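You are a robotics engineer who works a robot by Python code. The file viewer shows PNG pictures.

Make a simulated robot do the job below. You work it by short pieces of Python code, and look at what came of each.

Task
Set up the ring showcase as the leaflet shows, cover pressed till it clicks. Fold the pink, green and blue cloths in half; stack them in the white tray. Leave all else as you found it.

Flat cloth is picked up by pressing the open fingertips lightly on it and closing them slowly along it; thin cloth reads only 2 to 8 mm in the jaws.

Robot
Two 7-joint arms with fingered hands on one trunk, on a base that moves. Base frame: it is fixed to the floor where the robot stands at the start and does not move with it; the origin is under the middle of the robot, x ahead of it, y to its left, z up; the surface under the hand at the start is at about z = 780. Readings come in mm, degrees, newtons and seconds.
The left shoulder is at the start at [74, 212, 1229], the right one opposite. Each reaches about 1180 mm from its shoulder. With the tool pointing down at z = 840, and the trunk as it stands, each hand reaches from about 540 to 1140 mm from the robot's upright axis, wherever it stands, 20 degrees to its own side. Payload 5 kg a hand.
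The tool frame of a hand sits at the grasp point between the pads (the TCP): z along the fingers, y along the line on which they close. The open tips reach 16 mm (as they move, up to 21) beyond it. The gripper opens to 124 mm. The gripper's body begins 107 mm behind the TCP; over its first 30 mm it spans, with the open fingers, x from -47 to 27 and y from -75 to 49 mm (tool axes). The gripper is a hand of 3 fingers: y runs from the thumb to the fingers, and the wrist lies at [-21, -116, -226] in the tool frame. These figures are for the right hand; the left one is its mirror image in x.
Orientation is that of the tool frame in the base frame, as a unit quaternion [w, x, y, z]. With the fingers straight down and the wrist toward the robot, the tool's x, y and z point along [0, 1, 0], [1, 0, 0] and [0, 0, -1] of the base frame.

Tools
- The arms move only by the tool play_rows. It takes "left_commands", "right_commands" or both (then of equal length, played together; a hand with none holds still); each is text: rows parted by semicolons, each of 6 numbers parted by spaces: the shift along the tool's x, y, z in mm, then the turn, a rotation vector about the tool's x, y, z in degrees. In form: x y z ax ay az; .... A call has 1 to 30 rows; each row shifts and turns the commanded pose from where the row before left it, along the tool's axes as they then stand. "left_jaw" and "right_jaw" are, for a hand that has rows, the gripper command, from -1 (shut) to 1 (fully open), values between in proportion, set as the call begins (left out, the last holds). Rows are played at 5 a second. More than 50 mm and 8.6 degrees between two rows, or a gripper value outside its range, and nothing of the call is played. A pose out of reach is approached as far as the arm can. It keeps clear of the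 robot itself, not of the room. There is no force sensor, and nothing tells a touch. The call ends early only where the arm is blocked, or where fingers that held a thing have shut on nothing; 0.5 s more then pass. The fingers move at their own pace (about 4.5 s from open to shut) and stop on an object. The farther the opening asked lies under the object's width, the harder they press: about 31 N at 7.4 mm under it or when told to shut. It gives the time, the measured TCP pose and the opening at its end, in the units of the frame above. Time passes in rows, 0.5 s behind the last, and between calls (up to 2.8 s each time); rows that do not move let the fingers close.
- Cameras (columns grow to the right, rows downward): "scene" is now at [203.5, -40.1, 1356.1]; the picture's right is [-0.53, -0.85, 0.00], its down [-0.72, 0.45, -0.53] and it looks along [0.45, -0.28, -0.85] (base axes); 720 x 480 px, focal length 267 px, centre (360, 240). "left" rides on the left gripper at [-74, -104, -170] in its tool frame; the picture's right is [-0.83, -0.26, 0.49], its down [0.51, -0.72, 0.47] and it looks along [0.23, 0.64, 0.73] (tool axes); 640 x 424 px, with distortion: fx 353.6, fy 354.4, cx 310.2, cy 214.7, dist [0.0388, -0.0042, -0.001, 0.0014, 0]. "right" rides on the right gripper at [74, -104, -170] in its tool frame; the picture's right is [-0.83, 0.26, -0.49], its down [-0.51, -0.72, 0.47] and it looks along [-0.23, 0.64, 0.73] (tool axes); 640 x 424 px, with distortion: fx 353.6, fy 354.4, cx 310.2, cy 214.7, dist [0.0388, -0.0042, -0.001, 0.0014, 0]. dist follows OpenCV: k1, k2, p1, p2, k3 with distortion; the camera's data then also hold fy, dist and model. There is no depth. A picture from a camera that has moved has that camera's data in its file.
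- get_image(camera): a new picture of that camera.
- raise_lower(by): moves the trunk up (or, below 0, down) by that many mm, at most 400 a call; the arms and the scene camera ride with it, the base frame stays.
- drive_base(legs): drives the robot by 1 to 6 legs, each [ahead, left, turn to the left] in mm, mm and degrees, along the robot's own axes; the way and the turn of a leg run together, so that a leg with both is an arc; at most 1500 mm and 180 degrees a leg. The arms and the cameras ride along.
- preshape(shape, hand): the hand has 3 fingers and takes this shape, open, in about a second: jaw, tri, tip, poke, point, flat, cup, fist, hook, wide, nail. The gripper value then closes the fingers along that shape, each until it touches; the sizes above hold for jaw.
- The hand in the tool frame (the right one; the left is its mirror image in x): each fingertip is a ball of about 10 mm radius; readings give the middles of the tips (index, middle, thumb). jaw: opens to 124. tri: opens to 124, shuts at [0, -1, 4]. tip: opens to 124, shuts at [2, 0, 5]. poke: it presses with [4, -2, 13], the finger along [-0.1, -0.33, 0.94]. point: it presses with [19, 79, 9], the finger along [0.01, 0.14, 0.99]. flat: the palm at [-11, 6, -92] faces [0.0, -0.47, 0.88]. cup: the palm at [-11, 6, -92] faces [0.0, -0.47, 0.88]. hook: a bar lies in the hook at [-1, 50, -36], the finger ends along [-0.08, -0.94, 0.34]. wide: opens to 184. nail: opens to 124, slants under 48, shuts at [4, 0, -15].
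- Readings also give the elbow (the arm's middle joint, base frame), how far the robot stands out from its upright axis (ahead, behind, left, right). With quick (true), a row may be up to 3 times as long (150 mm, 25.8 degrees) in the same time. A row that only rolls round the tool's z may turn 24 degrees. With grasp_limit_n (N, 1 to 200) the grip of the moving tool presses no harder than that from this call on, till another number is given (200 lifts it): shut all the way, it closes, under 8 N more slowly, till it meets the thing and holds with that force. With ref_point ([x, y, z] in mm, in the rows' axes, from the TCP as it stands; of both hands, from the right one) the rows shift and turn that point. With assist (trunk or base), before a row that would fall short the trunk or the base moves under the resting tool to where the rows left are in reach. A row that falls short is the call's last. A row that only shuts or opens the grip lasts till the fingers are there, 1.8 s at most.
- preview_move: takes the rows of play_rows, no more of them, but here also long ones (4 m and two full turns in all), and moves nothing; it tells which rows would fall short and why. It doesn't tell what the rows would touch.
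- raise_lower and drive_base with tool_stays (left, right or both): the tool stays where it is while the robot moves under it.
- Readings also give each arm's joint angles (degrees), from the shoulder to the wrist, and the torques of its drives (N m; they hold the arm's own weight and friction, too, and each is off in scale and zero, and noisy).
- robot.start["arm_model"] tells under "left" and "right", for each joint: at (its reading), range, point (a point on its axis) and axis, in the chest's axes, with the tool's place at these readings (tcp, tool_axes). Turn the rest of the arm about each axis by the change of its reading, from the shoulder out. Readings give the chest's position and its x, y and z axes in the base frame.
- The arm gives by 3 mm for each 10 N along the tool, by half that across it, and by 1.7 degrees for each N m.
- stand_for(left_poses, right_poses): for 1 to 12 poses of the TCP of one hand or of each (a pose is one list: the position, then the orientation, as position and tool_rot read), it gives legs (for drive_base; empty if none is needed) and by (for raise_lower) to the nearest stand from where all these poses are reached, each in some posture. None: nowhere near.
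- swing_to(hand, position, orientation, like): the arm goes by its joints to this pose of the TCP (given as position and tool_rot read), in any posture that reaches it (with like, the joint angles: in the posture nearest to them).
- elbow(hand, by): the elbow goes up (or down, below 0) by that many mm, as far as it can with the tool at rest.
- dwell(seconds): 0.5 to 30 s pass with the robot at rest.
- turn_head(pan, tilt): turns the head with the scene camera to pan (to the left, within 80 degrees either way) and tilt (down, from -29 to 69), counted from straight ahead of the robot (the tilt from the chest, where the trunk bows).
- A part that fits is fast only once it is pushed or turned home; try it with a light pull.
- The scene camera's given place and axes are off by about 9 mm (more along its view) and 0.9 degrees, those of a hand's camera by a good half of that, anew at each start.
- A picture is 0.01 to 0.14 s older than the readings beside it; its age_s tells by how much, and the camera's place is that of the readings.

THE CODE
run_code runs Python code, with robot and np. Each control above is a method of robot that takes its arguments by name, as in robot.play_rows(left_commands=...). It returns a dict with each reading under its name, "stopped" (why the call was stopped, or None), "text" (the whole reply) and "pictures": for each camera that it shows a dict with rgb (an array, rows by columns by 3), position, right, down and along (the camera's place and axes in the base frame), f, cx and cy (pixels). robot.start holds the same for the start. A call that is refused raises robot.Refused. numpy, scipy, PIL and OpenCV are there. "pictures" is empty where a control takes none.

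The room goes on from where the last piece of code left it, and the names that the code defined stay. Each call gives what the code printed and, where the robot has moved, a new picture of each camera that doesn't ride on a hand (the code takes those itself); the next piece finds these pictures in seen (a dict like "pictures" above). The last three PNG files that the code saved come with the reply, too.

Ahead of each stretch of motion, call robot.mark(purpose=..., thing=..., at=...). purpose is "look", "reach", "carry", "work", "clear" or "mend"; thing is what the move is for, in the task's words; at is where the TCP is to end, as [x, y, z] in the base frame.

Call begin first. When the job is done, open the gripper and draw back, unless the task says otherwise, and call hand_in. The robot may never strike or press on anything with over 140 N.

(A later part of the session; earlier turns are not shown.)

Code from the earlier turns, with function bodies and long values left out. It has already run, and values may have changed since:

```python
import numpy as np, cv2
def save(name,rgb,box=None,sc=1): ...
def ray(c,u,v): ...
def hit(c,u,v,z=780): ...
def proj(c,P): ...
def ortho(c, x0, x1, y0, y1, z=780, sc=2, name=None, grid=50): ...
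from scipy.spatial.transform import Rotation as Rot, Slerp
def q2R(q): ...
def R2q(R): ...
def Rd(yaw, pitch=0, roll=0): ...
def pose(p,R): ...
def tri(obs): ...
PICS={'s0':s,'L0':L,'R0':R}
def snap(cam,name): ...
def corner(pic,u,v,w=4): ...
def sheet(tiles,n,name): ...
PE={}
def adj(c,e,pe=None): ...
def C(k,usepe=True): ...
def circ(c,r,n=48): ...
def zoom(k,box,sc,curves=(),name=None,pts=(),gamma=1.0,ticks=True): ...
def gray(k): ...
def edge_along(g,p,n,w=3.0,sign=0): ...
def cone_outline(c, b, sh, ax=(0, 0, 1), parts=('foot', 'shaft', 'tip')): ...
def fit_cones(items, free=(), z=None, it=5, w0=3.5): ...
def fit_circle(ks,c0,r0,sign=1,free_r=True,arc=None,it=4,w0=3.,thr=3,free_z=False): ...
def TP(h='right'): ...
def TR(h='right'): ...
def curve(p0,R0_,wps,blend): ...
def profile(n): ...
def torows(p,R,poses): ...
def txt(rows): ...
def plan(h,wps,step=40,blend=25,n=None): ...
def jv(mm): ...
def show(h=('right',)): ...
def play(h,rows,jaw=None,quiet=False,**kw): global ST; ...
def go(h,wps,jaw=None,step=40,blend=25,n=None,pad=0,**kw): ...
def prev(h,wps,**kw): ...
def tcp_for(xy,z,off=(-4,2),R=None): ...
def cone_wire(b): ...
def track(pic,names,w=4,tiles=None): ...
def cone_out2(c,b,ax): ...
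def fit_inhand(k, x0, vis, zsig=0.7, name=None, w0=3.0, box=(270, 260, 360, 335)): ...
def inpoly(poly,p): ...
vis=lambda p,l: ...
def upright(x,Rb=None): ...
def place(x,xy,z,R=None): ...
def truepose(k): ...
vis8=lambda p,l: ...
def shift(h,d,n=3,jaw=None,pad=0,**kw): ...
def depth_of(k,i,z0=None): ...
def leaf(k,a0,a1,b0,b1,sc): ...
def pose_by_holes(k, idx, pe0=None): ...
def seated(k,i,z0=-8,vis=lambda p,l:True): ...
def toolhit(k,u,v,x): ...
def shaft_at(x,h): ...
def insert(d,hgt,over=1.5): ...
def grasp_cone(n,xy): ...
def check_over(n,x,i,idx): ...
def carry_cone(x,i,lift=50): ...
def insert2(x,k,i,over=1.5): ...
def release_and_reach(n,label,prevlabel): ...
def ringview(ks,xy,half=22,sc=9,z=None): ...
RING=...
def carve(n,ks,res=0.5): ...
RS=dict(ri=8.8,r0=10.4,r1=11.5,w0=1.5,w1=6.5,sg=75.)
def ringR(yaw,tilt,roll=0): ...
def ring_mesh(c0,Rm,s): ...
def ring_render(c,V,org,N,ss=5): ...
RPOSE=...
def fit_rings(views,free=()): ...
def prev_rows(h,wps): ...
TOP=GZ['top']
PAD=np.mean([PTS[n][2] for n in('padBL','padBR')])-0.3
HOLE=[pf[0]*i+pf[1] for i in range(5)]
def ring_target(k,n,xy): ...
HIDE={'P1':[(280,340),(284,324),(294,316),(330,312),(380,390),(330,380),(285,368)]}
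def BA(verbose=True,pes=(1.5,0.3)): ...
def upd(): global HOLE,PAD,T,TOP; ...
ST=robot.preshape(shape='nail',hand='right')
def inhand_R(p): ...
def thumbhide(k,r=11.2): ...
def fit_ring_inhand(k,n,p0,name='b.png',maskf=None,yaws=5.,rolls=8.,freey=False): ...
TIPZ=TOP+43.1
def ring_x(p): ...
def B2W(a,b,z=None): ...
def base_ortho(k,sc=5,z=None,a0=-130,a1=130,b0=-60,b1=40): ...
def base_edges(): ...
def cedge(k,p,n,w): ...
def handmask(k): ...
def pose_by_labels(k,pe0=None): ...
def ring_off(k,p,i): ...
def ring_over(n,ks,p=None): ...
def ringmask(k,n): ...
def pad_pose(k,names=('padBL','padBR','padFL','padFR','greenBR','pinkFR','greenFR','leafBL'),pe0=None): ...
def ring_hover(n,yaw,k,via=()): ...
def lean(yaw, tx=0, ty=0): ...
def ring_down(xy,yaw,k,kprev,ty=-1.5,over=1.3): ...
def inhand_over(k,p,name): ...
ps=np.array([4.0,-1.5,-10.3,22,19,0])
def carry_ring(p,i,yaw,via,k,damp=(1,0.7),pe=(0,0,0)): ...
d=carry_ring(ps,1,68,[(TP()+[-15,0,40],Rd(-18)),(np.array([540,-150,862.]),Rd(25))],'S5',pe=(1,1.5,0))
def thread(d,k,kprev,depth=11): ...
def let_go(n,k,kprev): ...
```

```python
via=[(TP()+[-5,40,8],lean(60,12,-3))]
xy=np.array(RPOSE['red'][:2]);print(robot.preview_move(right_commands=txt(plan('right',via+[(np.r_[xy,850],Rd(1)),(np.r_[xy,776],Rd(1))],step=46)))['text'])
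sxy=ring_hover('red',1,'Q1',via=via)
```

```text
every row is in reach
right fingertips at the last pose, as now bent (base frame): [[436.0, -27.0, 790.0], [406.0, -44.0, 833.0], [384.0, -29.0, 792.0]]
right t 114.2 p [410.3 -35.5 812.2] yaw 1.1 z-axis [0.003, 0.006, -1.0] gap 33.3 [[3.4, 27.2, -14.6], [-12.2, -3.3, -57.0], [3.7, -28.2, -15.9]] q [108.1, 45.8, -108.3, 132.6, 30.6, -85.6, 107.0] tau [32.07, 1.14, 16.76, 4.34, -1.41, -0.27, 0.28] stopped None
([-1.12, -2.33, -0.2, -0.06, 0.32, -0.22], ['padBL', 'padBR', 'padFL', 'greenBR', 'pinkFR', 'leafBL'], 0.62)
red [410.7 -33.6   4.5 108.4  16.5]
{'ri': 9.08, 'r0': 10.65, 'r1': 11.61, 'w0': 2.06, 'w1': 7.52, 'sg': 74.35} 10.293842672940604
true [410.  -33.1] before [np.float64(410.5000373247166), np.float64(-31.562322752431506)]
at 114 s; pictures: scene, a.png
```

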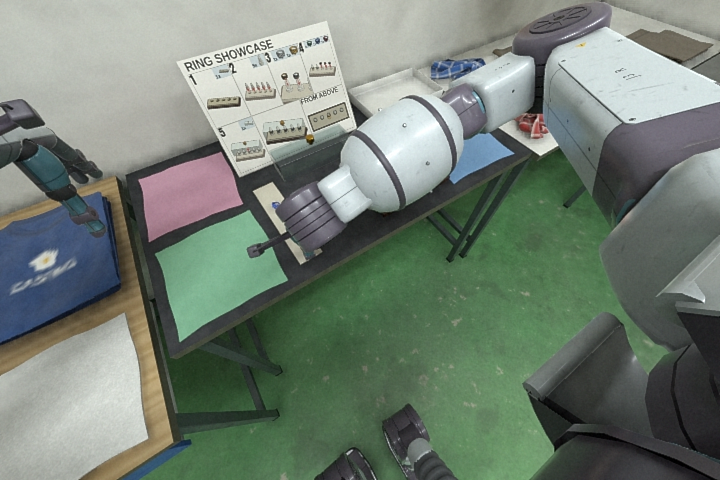

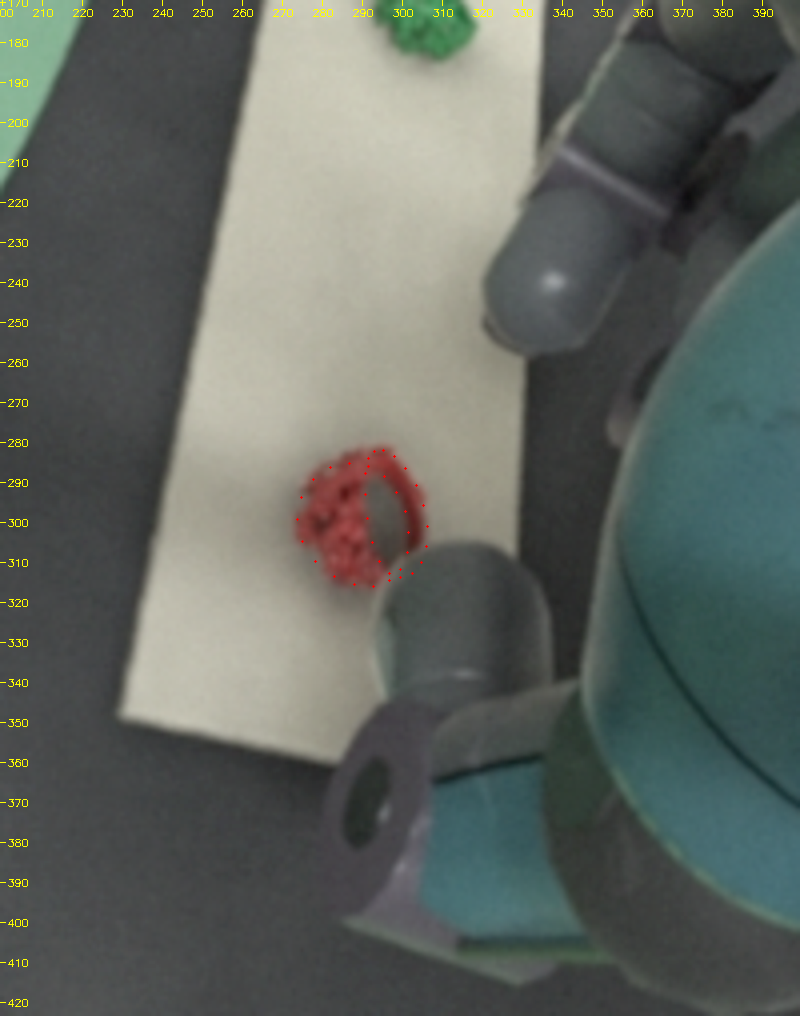

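```python
def pick_ring(n,xy,yaw,kk,kprev,i,iy):
    R_=lean(yaw,0,-1.2);tp=np.array(ST['right_fingertips']);mid=(tp[0]+tp[2])/2
    low=max((R_@tp[0])[2]*-1,(R_@tp[2])[2]*-1);zc=PAD-PE[kprev][2]+10.2+low;zcmd=zc-2.4
    ctr=R_@np.array([mid[0],mid[1],mid[2]+5])
    go('right',[(np.r_[xy-ctr[:2],zcmd],R_)],step=12);print('lag',round(TP()[2]-zcmd,1),'expected contact',round(zc,1))
    if TP()[2]-zcmd<0.9:
        z0=TP()[2];play('right',[np.array([0,0,1.8,0,0,0])]);print('moved',z0-TP()[2])
    snap('right',kk+'a');p=fit_ring_inhand(kk+'a',n,[3.5,0,-10.5,iy,18,0],freey=True,name=None)
    assert abs(p[0]-mid[0])<2.5 and abs(p[1]-mid[1])<3
    play('right',[np.zeros(6)],jaw=0,grasp_limit_n=5)
    snap('right',kk+'b')
    robot.mark(purpose='carry',thing='%s ring to the %s cone'%(n,n.upper()),at=[*HOLE[i],TIPZ-18])
    play('right',[np.array([0,0,-d,0,0,0]) for d in(3,5,8,8)])
    snap('right',kk+'c')
    sheet([zoom(kk+s_,(270,220,380,350),4.5,gamma=.7) for s_ in 'abc'],3,'a.png')
    if ST['right_finger_gap']>8: return fit_ring_inhand(kk+'c',n,[4,0,-10.3,p[3],18,0])
pq=pick_ring('red',sxy,-2,'Q2','Q1',2,22)
```

```text
right t 115.6 p [411.6 -34.5 777.1] yaw -1.9 z-axis [0.02, -0.0, -1.0] gap 34.2 [[4.1, 26.2, -14.3], [-12.2, -3.3, -57.0], [3.7, -28.2, -15.9]] q [104.5, 43.7, -109.7, 129.8, 26.5, -87.1, 111.0] tau [28.57, 0.97, 12.32, 4.07, -0.54, 0.13, 0.26] stopped None
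lag 3.2 expected contact 776.3
ring in hand [ 3.   0.6 -9.  21.  16.8  1.3] axis lean (tool x,y) [-15.3   7.4] cost 25.1
right t 117.3 p [412.4 -34.2 776. ] yaw -1.9 z-axis [0.02, -0.0, -1.0] gap 19.3 [[4.8, 19.0, -15.2], [-11.5, -3.9, -62.2], [2.8, -20.1, -16.7]] q [104.5, 43.7, -109.7, 129.8, 26.4, -87.1, 111.0] tau [28.8, 0.88, 12.58, 4.69, -0.3, 0.24, 0.09] stopped None
right t 118.8 p [410.9 -34.4 797.7] yaw -1.9 z-axis [0.016, -0.002, -1.0] gap 1.7 [[5.9, 9.3, -13.1], [-12.6, -4.1, -57.3], [1.9, -13.0, -17.0]] q [106.3, 44.2, -108.8, 131.4, 28.9, -88.2, 110.4] tau [32.05, 0.63, 16.8, 4.29, -1.37, -0.47, 0.32] stopped stopped in row 4 (right hand): the held thing left the tool; the commanded pose is now the measured one
time: 118.8
left_position: [481.6, 271.7, 1021.5]
left_tool_rot: [0.001, 0.634, 0.773, 0.0]
left_finger_gap: 123.8
left_shape: jaw
left_fingertips: [[-8.7, 70.4, 3.6], [16.2, 71.7, 4.5], [0.4, -71.9, 1.4]]
left_joint angles: [81.8, 45.4, -42.4, 121.6, 44.9, -97.9, 51.5]
left_joint torques: [30.79, 7.55, 21.17, -0.38, -0.99, 1.42, 0.77]
left_elbow: [90.1, 550.8, 1041.0]
right_position: [410.9, -34.4, 797.7]
right_tool_rot: [0.006, 0.719, 0.695, 0.005]
right_finger_gap: 1.7
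right_shape: nail
right_fingertips: [[5.9, 9.3, -13.1], [-12.6, -4.1, -57.3], [1.9, -13.0, -17.0]]
right_joint angles: [106.3, 44.2, -108.8, 131.4, 28.9, -88.2, 110.4]
right_joint torques: [32.05, 0.63, 16.8, 4.29, -1.37, -0.47, 0.32]
right_elbow: [356.9, -472.0, 1141.9]
right joints allow a turn about the tool's z of: [70.0, -80.0]
trunk travel left (down, up): [-423.0, 140.0]
robot x, y, heading: [-167.9, -51.4, 11.6]
stands out: [800.0, 260.0, 630.0, 610.0]
chest position: [-114.4, -37.6, 1237.7]
chest axes: [[0.8646, 0.1772, -0.4702], [-0.2008, 0.9796, -0.0001], [0.4606, 0.0945, 0.8826]]
head pan, tilt: [-32.0, 58.0]
stopped in row 4 (right hand): the held thing left the tool; the commanded pose is now the measured one
at 119 s; pictures: scene, a.png
```

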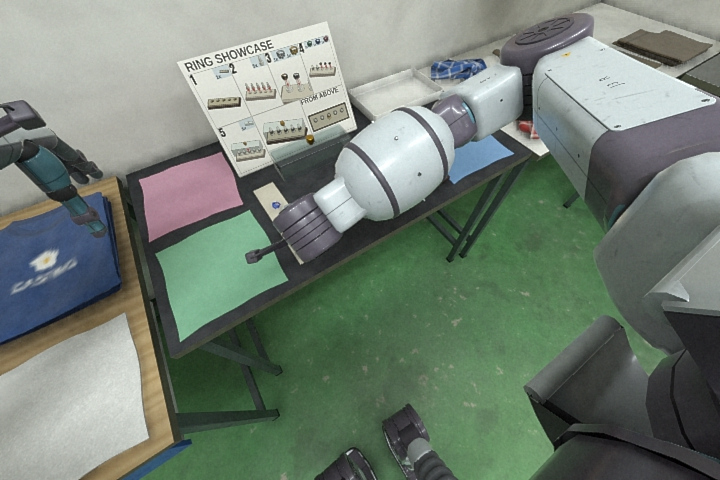

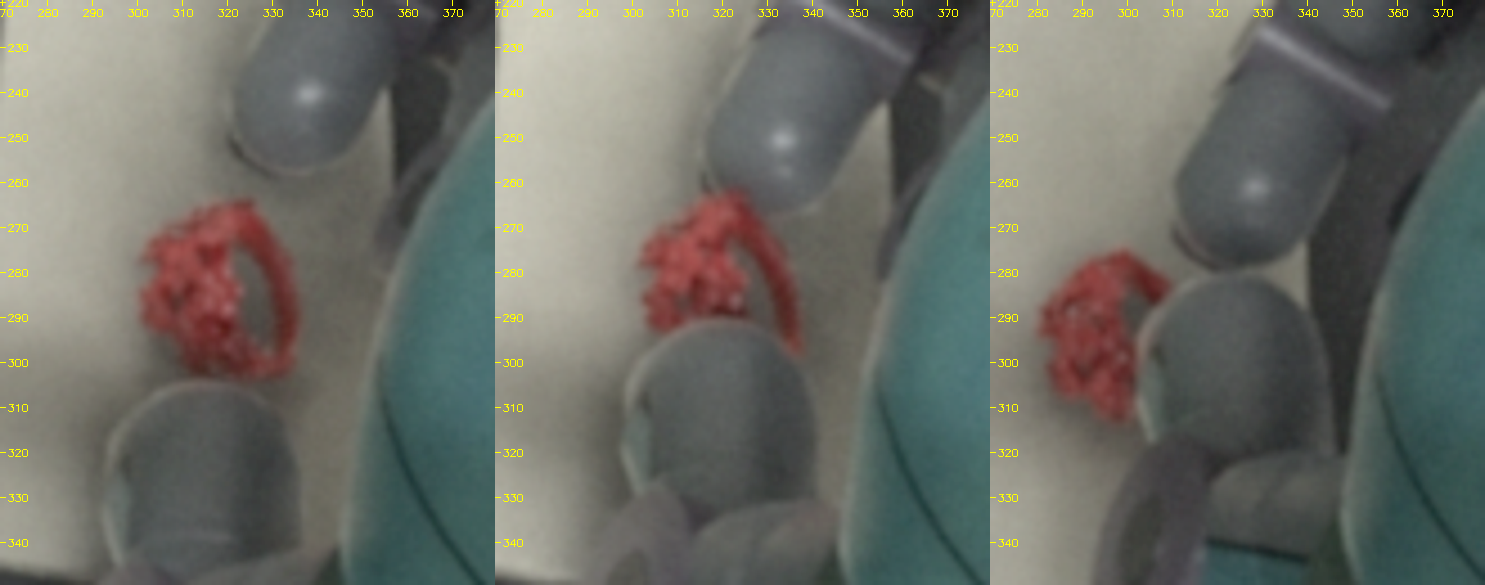

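```python
robot.mark(purpose='mend',thing='red ring',at=[411,-34,777])
play('right',[np.zeros(6)],jaw=34)
snap('right','Q3');PE['Q3']=PE['Q1'].copy();print(pad_pose('Q3',pe0=PE['Q1']))
HIDE['Q3']=[tuple(p) for p in thumbhide('Q3')]
RING['red']=hit(C('Q3'),297,294,PAD+6)[:2];RPOSE['red']=[*RING['red'],PAD+5.8,115,18]
fit_rings({'red':['Q3']})
p=RPOSE['red'];V=ring_mesh(np.array(p[:3]),ringR(p[3],p[4]),RS)
zoom('Q3',(260,230,360,350),8,[V[::2,[1,4]].reshape(-1,3)],'a.png',gamma=.7)
```

```text
right t 119.8 p [410.8 -34.4 797.7] yaw -1.9 z-axis [0.016, -0.002, -1.0] gap 32.5 [[3.5, 27.0, -14.0], [-12.6, -4.1, -57.3], [2.2, -27.8, -16.3]] q [106.3, 44.2, -108.8, 131.4, 28.9, -88.2, 110.4] tau [32.29, 1.17, 16.28, 4.37, -1.43, -0.39, 0.31] stopped None
([-0.67, -2.86, -1.1, 0.11, 0.17, -0.04], ['padBL', 'padBR', 'padFL', 'greenBR', 'pinkFR', 'greenFR'], 0.57)
red [410.  -31.1   4.7 125.3  17.6]
{'ri': 9.08, 'r0': 10.65, 'r1': 11.61, 'w0': 2.06, 'w1': 7.52, 'sg': 74.35} 13.867815958659078
at 120 s; pictures: scene, a.png
```

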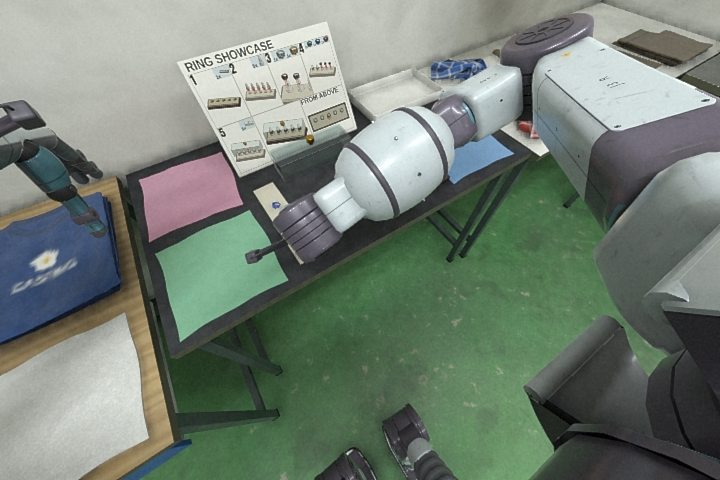

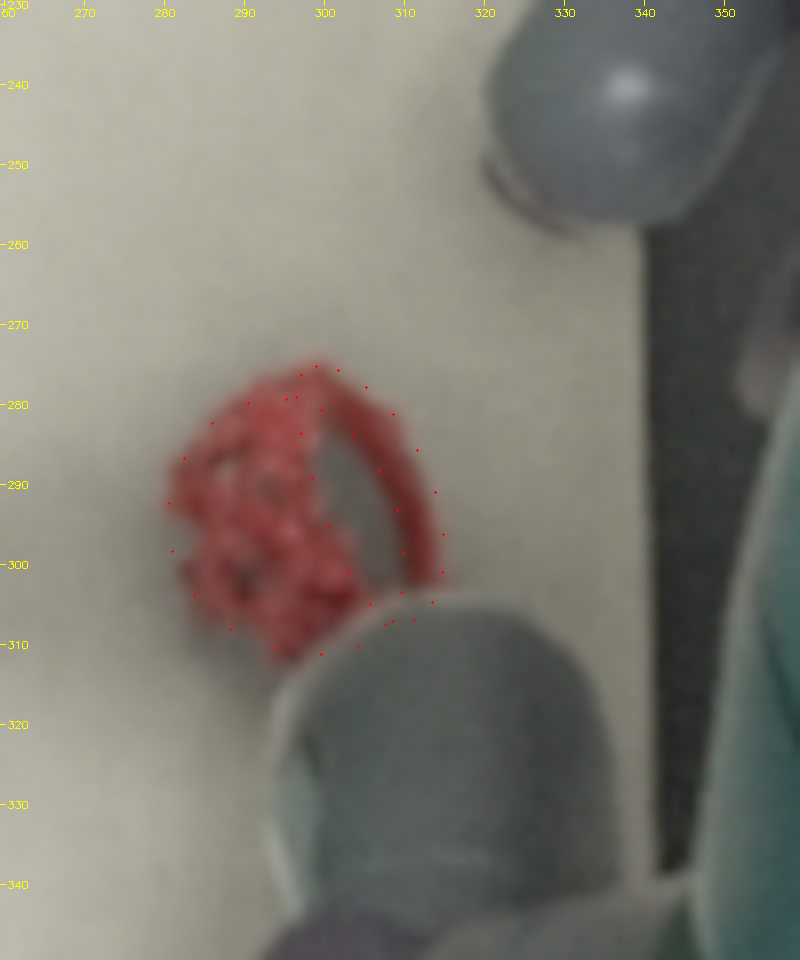

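```python
def nails_down(n,xy,yaw,kk,zcmd,iy,dx=0.5):
    R_=lean(yaw,0,-1.5);tp=np.array(ST['right_fingertips']);mid=(tp[0]+tp[2])/2
    ctr=R_@np.array([mid[0]-dx+0.5,mid[1],mid[2]+5]);tgt=np.r_[xy-ctr[:2],zcmd]
    w=[(tgt,R_)] if abs(np.degrees(Rot.from_matrix(TR().T@R_).magnitude()))<8 else [(np.r_[tgt[:2],max(zcmd+17,TP()[2]-4)],R_),(tgt,R_)]
    go('right',w,step=12 if len(w)==1 else 28,blend=4,n=None if len(w)==1 else 10);print('lag',round(TP()[2]-zcmd,1))
    snap('right',kk+'a');p=fit_ring_inhand(kk+'a',n,[3.5,0,-10.3,iy,18,0],freey=True,name='b.png');print('mid',mid)
    return p,TP()[2]-zcmd
xy=hit(C('Q3'),*proj(C('Q3'),RPOSE['red'][:3])[0],PAD+5.5)[:2]-PE['Q3'][:2]
p,lag=nails_down('red',xy,26,'Q4',776.2,10)
```

```text
right t 122.3 p [411.4 -30.3 777.3] yaw 25.9 z-axis [0.022, 0.01, -1.0] gap 33.3 [[4.0, 27.2, -15.2], [-12.6, -4.1, -57.3], [2.2, -27.8, -16.3]] q [108.6, 50.1, -114.0, 130.2, 22.9, -63.9, 87.9] tau [28.77, 1.2, 14.1, 4.13, -0.87, 0.26, 0.31] stopped None
lag 1.1
ring in hand [ 2.3  0.5 -9.1  9.9 17.3  1.6] axis lean (tool x,y) [-16.7   4.7] cost 17.6
mid [  2.9  -0.4 -15.2]
at 122 s; pictures: scene, b.png
```

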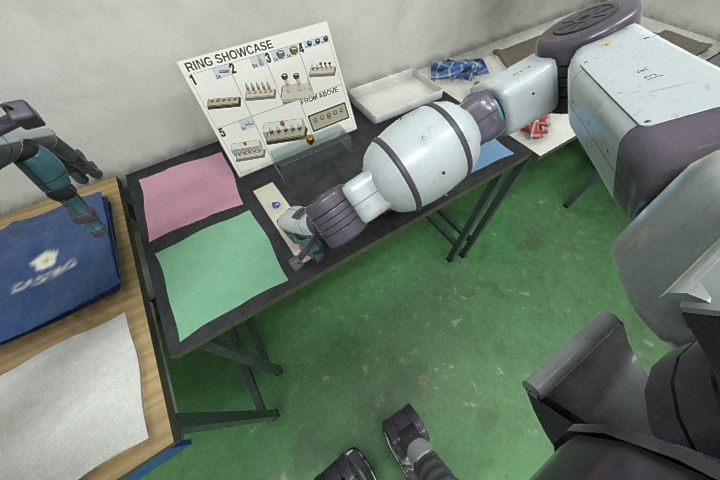

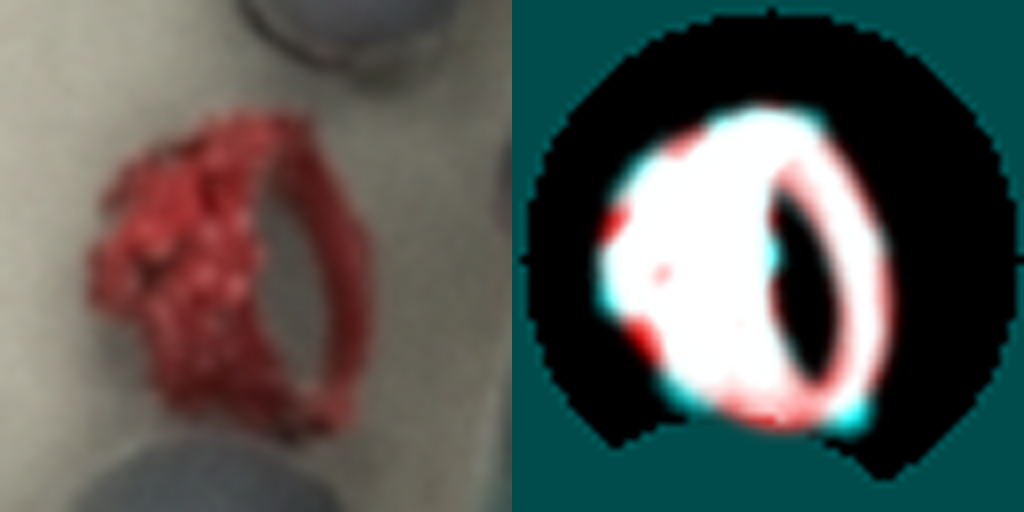

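```python
def shut_lift(n,kk,i,iy):
    play('right',[np.zeros(6)],jaw=0,grasp_limit_n=5)
    snap('right',kk+'b')
    robot.mark(purpose='carry',thing='%s ring to the %s cone'%(n,n.upper()),at=[*HOLE[i],TIPZ-18])
    play('right',[np.array([0,0,-d,0,0,0]) for d in(1,1,2,4,8,8)])
    snap('right',kk+'c')
    sheet([zoom(kk+s_,(270,220,380,350),4.5,gamma=.7) for s_ in 'abc'],3,'a.png')
    if ST['right_finger_gap']>8: return fit_ring_inhand(kk+'c',n,[4,0,-10.3,iy,18,0])
pq=shut_lift('red','Q4',2,p[3])
```

```text
right t 124.0 p [412.6 -30.  777. ] yaw 25.9 z-axis [0.022, 0.01, -1.0] gap 16.8 [[6.2, 16.9, -15.3], [-13.6, -4.4, -62.9], [2.9, -21.5, -17.3]] q [108.6, 50.1, -114.0, 130.2, 23.0, -63.8, 87.9] tau [29.49, 1.34, 14.22, 4.6, -0.72, 0.26, 0.28] stopped None
right t 125.7 p [411.3 -30.7 799.9] yaw 25.9 z-axis [0.022, 0.01, -1.0] gap 16.0 [[6.1, 16.0, -13.8], [-13.4, -4.0, -68.4], [2.7, -21.2, -16.0]] q [110.7, 50.7, -113.5, 131.8, 25.5, -64.7, 87.1] tau [31.48, 0.47, 16.74, 3.86, -1.22, 0.06, 0.3] stopped None
ring in hand [  3.9  -2.1 -11.1   9.7  19.6   3.8] axis lean (tool x,y) [-18.7   7.4] cost 17.2
at 126 s; pictures: scene, a.png, b.png
```

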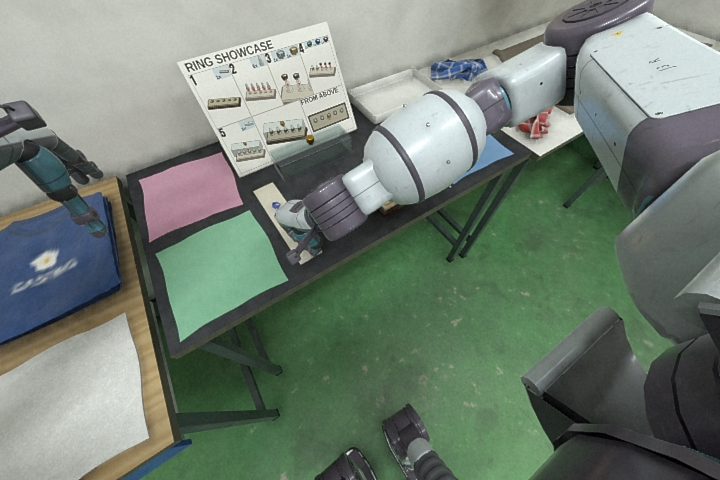

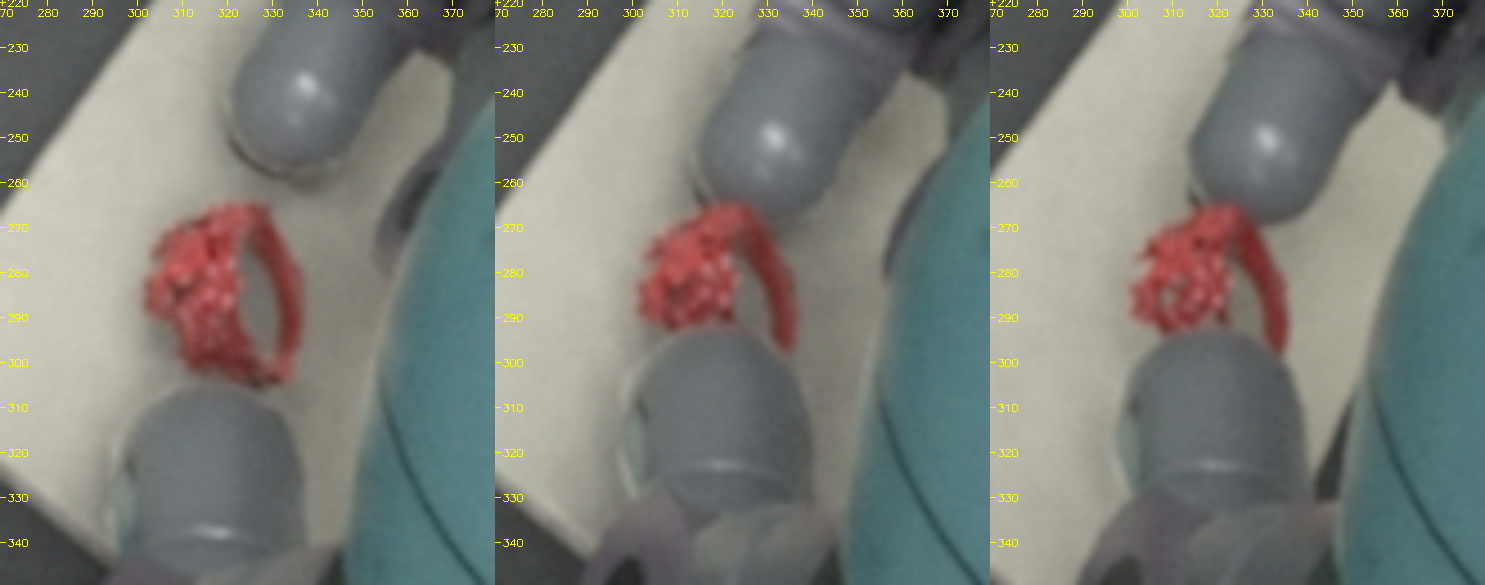

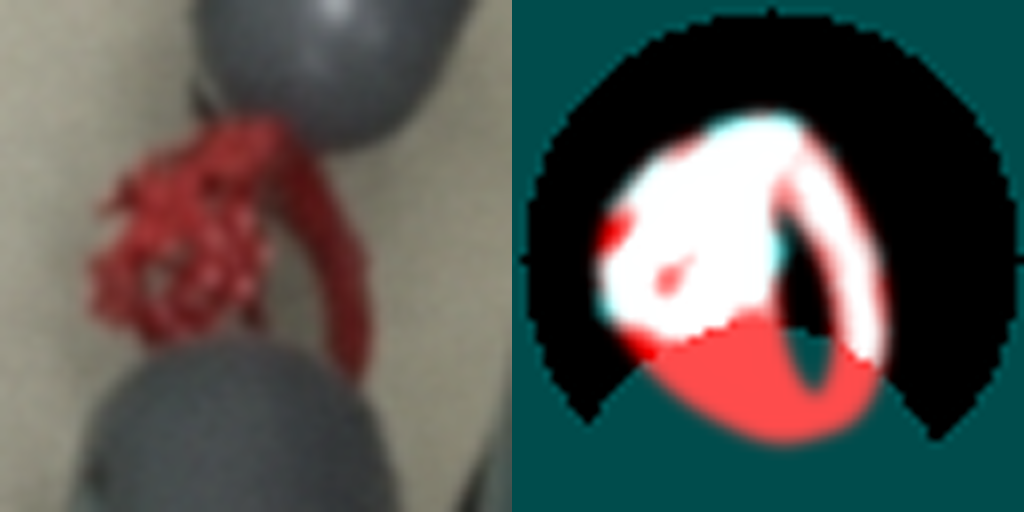

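```python
d=carry_ring(pq,2,72,[(TP()+[10,-10,35],Rd(30)),(np.array([475,-190,866.]),lean(55,10,-3))],'Q5',pe=(1.5,0.7,0))
pq2=fit_ring_inhand('Q5','red',pq);d=ring_off('Q5',pq2,2)
zoom('Q5',(180,130,400,424),3.5,[cone_wire([*h,TOP-6.9]) for h in HOLE],'a.png',gamma=.7)
```

```text
11 every row is in reach
right t 128.3 p [ 511.1 -358.8  854.7] yaw 72.7 z-axis [0.332, -0.019, -0.943] gap 16.0 [[6.1, 16.0, -13.8], [-13.4, -4.0, -68.4], [2.7, -21.2, -16.0]] q [127.0, 90.0, -120.4, 115.4, 100.5, -27.5, -53.8] tau [18.83, -5.78, 20.43, 1.84, 0.25, 1.11, 0.39] stopped None
([1.19, 0.84, 0.25, 0.17, -0.26, -0.48], 83, 0.17)
ring from tip [ 0.5  0.6 16.1] lean [0.3 1.9] flower 171
ring in hand [  4.9  -2.2 -11.7   9.8  18.7   5.8] axis lean (tool x,y) [-17.5   9.3] cost 16.3
ring from tip [-0.6  0.8 16.3] lean [-0.3  4. ] flower 171
at 128 s; pictures: scene, b.png, a.png
```

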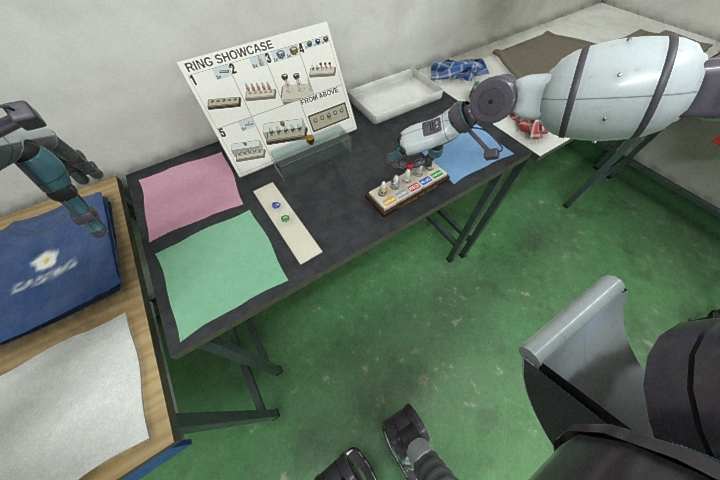

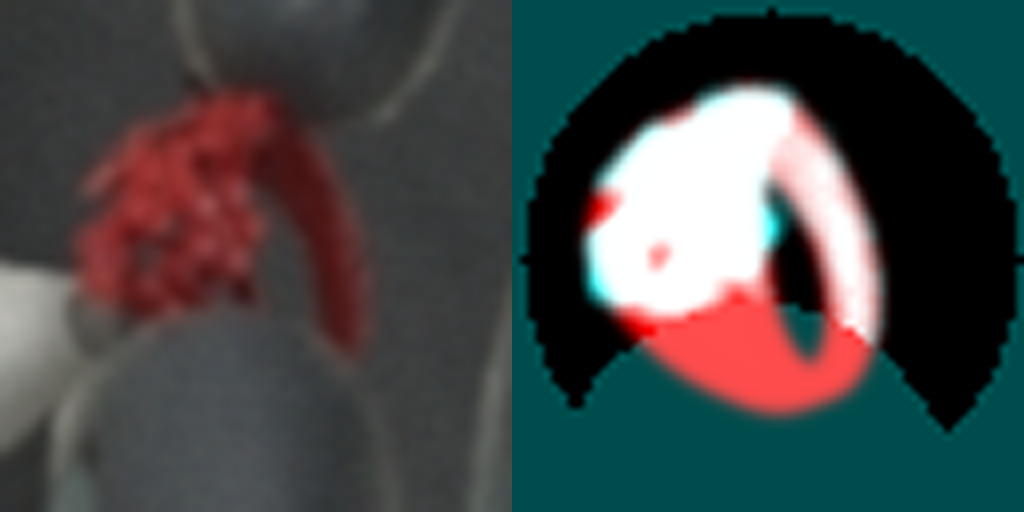

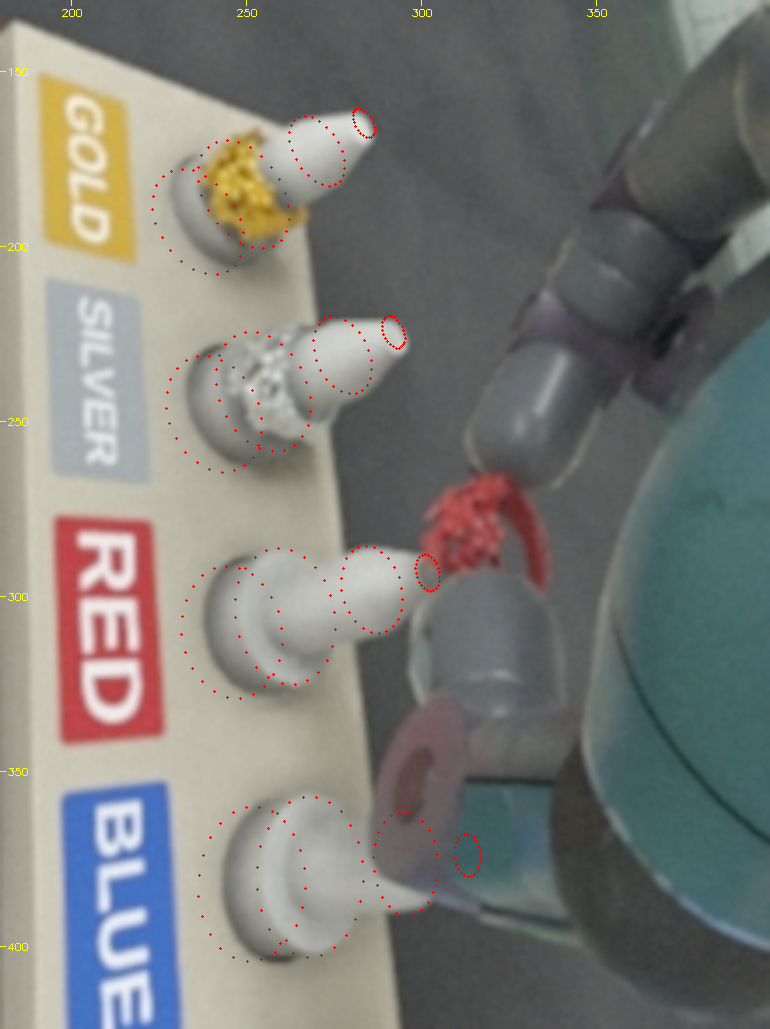

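```python
thread(np.array([-0.2,0.7,16.2]),'Q6','Q5',depth=10.5)
```

```text
right t 129.7 p [ 511.1 -359.3  828.2] yaw 72.7 z-axis [0.332, -0.021, -0.943] gap 16.0 [[6.1, 16.0, -13.8], [-13.4, -4.0, -68.4], [2.7, -21.2, -16.0]] q [124.4, 88.5, -121.4, 114.0, 101.2, -24.1, -55.6] tau [19.23, -4.3, 20.06, 2.71, 0.15, 1.19, 0.39] stopped None
([1.42, 0.18, 0.85, 0.16, -0.29, -0.53], 83, 0.18)
at 130 s; pictures: scene, a.png
```

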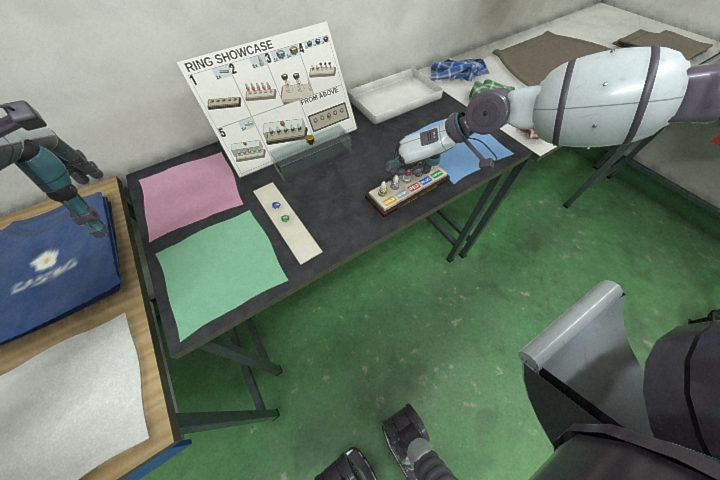

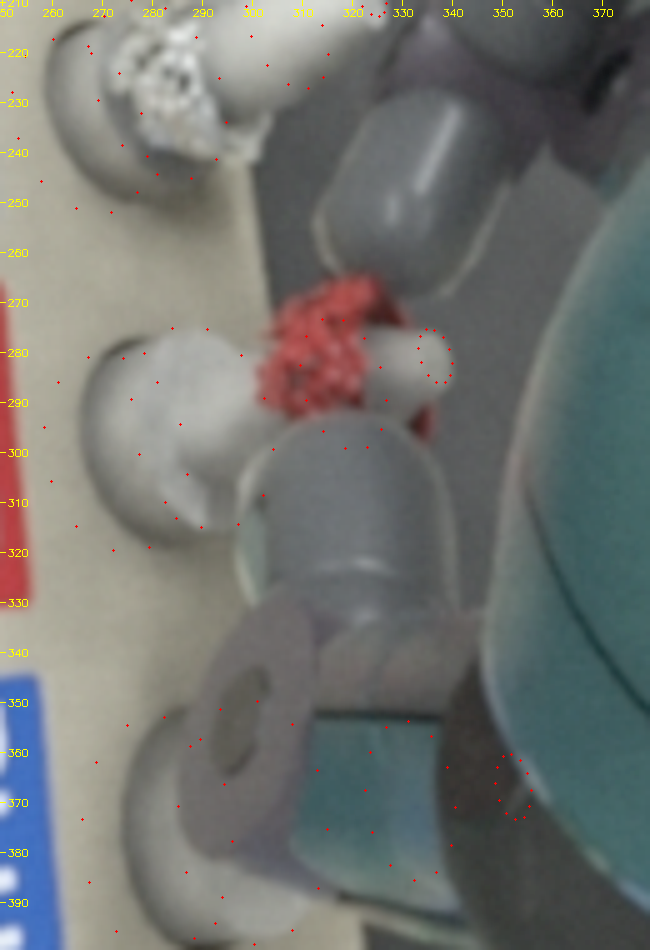

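```python
let_go('red','Q7','Q6')
V=ring_mesh(np.array([*HOLE[2],TOP+8.4+6]),ringR(171,10),RS)
m=ringmask('Q7','red');u,v=proj(C('Q7'),np.r_[HOLE[2]+9*np.array([-1,.15]),TOP+8.4+7])[0];print('red at the foot',m[int(v)-3:int(v)+4,int(u)-3:int(u)+4].mean())
assert m[int(v)-3:int(v)+4,int(u)-3:int(u)+4].mean()>0.4
sxy=ring_hover('green',56,'U1',via=[(TP()+[0,50,10],lean(68,12,-3))])
```

```text
right t 131.0 p [ 511.1 -359.1  828.5] yaw 72.7 z-axis [0.332, -0.019, -0.943] gap 30.8 [[4.5, 24.7, -13.6], [-13.1, -4.1, -59.3], [3.8, -26.1, -15.8]] q [124.4, 88.5, -121.3, 114.1, 101.2, -24.1, -55.5] tau [19.04, -4.21, 19.85, 2.18, 0.24, 1.18, 0.37] stopped None
right t 131.8 p [ 511.  -359.5  860.8] yaw 72.7 z-axis [0.332, -0.021, -0.943] gap 30.8 [[4.5, 24.7, -13.6], [-12.7, -4.2, -57.2], [3.5, -25.7, -16.4]] q [125.7, 90.2, -118.2, 115.6, 100.3, -28.3, -53.4] tau [18.23, -5.63, 20.02, 1.85, 0.35, 1.17, 0.34] stopped None
([1.12, 0.5, 0.25, 0.11, -0.38, -0.54], 83, 0.18)
red at the foot 0.8408163265306121
right t 134.5 p [518.6  -7.4 813.4] yaw 56.4 z-axis [0.001, 0.004, -1.0] gap 33.6 [[3.7, 27.0, -13.7], [-12.7, -4.2, -57.2], [2.5, -26.8, -16.5]] q [115.5, 49.3, -111.4, 112.1, 58.3, -35.6, 33.7] tau [35.66, 0.1, 20.9, 2.2, -0.51, 1.2, 0.39] stopped None
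None
green [516.1  -4.3   4.4 160.5  16.3]
{'ri': 9.08, 'r0': 10.65, 'r1': 11.61, 'w0': 2.06, 'w1': 7.52, 'sg': 74.35} 10.73472301617531
true [515.3  -4.7] before [np.float64(516.7503732501831), np.float64(-6.093561587988319)]
at 134 s; pictures: scene, c.png, a.png
```

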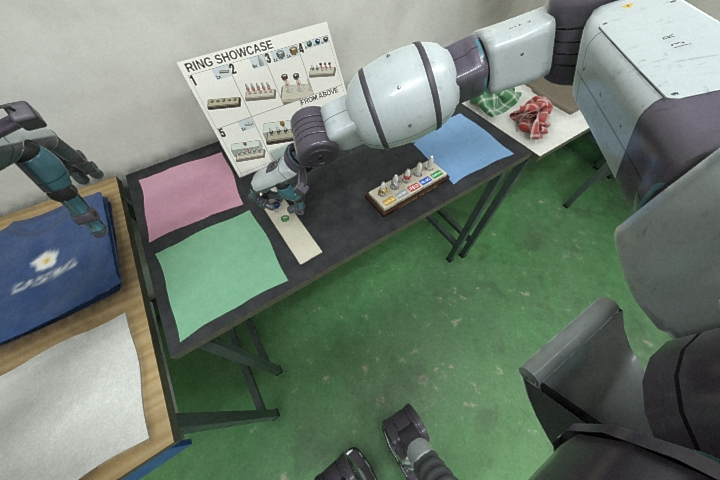

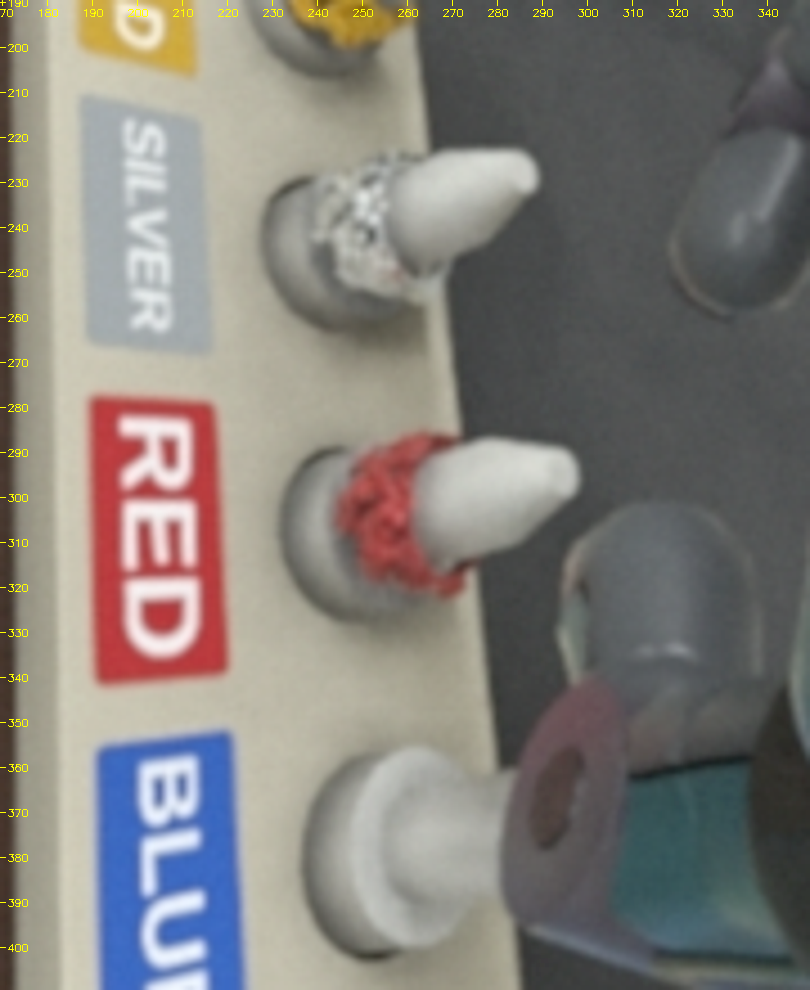

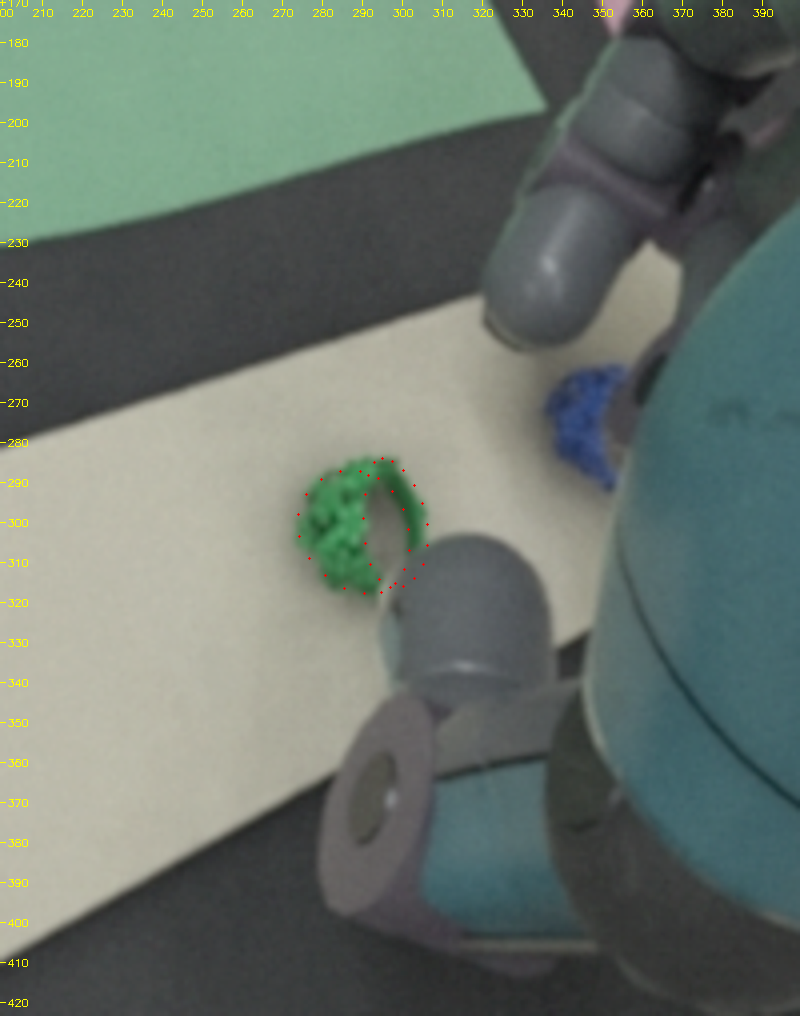

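```python
xy=hit(C('U1'),*proj(C('U1'),[515.3,-4.7,PAD+5.8])[0],PAD+6.3)[:2]
p,lag=nails_down('green',xy,58,'U2',776.0,12)
```

```text
right t 135.7 p [517.8  -6.7 776.2] yaw 57.8 z-axis [0.012, 0.026, -1.0] gap 33.9 [[3.7, 27.0, -13.7], [-12.7, -4.2, -57.2], [2.5, -26.8, -16.5]] q [112.7, 48.8, -112.5, 110.3, 54.2, -31.5, 34.3] tau [35.62, 0.69, 20.25, 2.38, -0.51, 1.16, 0.37] stopped None
lag 0.2
ring in hand [ 2.5  1.6 -9.1 12.1 17.1  0.6] axis lean (tool x,y) [-16.6   4.3] cost 23.3
mid [  3.1   0.1 -15.1]
at 136 s; pictures: scene, b.png
```

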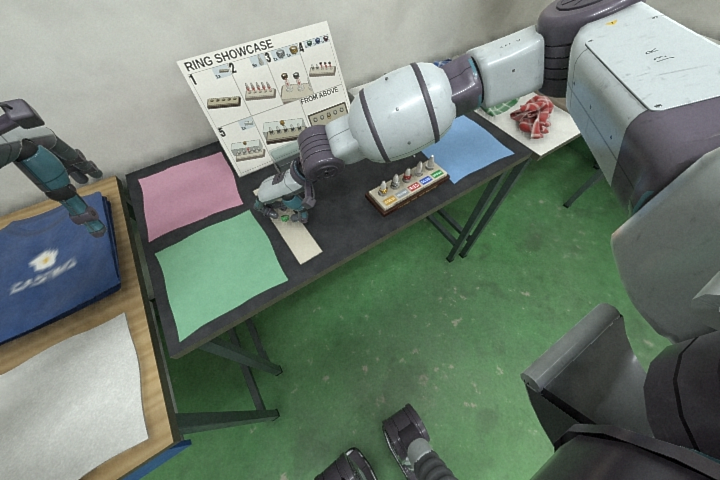

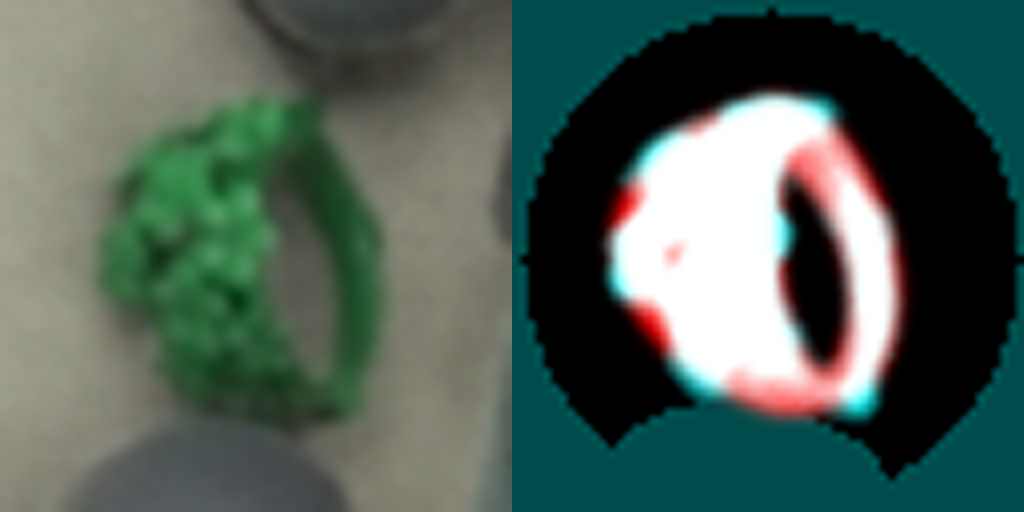

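```python
z0=TP()[2];play('right',[np.array([0,0.7,1.4,0,0,0])]);print('moved',z0-TP()[2])
if z0-TP()[2]>1.0:
    z0=TP()[2];play('right',[np.array([0,0,1.2,0,0,0])]);print('moved',z0-TP()[2])
pq=shut_lift('green','U2',4,p[3])
```

```text
right t 136.2 p [517.7  -6.1 775.8] yaw 57.8 z-axis [0.014, 0.027, -1.0] gap 33.9 [[3.5, 26.9, -15.3], [-12.7, -4.2, -57.2], [2.5, -26.8, -16.5]] q [112.6, 48.7, -112.4, 110.2, 54.1, -31.4, 34.3] tau [34.8, -0.37, 18.48, 2.18, -0.26, 1.06, 0.26] stopped None
moved 0.40000000000009095
right t 137.9 p [517.8  -5.7 774.9] yaw 57.8 z-axis [0.012, 0.026, -1.0] gap 18.2 [[4.8, 17.1, -14.9], [-13.2, -5.4, -63.7], [3.1, -20.8, -17.2]] q [112.6, 48.6, -112.4, 110.1, 54.1, -31.5, 34.4] tau [34.57, 0.72, 17.86, 2.41, -0.33, 0.76, 0.28] stopped None
right t 139.5 p [517.4  -6.4 799. ] yaw 57.8 z-axis [0.014, 0.025, -1.0] gap 16.5 [[5.0, 17.0, -13.7], [-13.0, -4.5, -64.7], [3.1, -20.8, -17.2]] q [114.5, 49.5, -111.8, 111.7, 56.5, -32.9, 33.2] tau [36.39, -0.58, 19.82, 2.13, -0.37, 1.13, 0.28] stopped None
ring in hand [  3.1  -1.4 -11.1  12.1  18.2   0.2] axis lean (tool x,y) [-17.8   4.1] cost 14.5
at 140 s; pictures: scene, a.png, b.png
```

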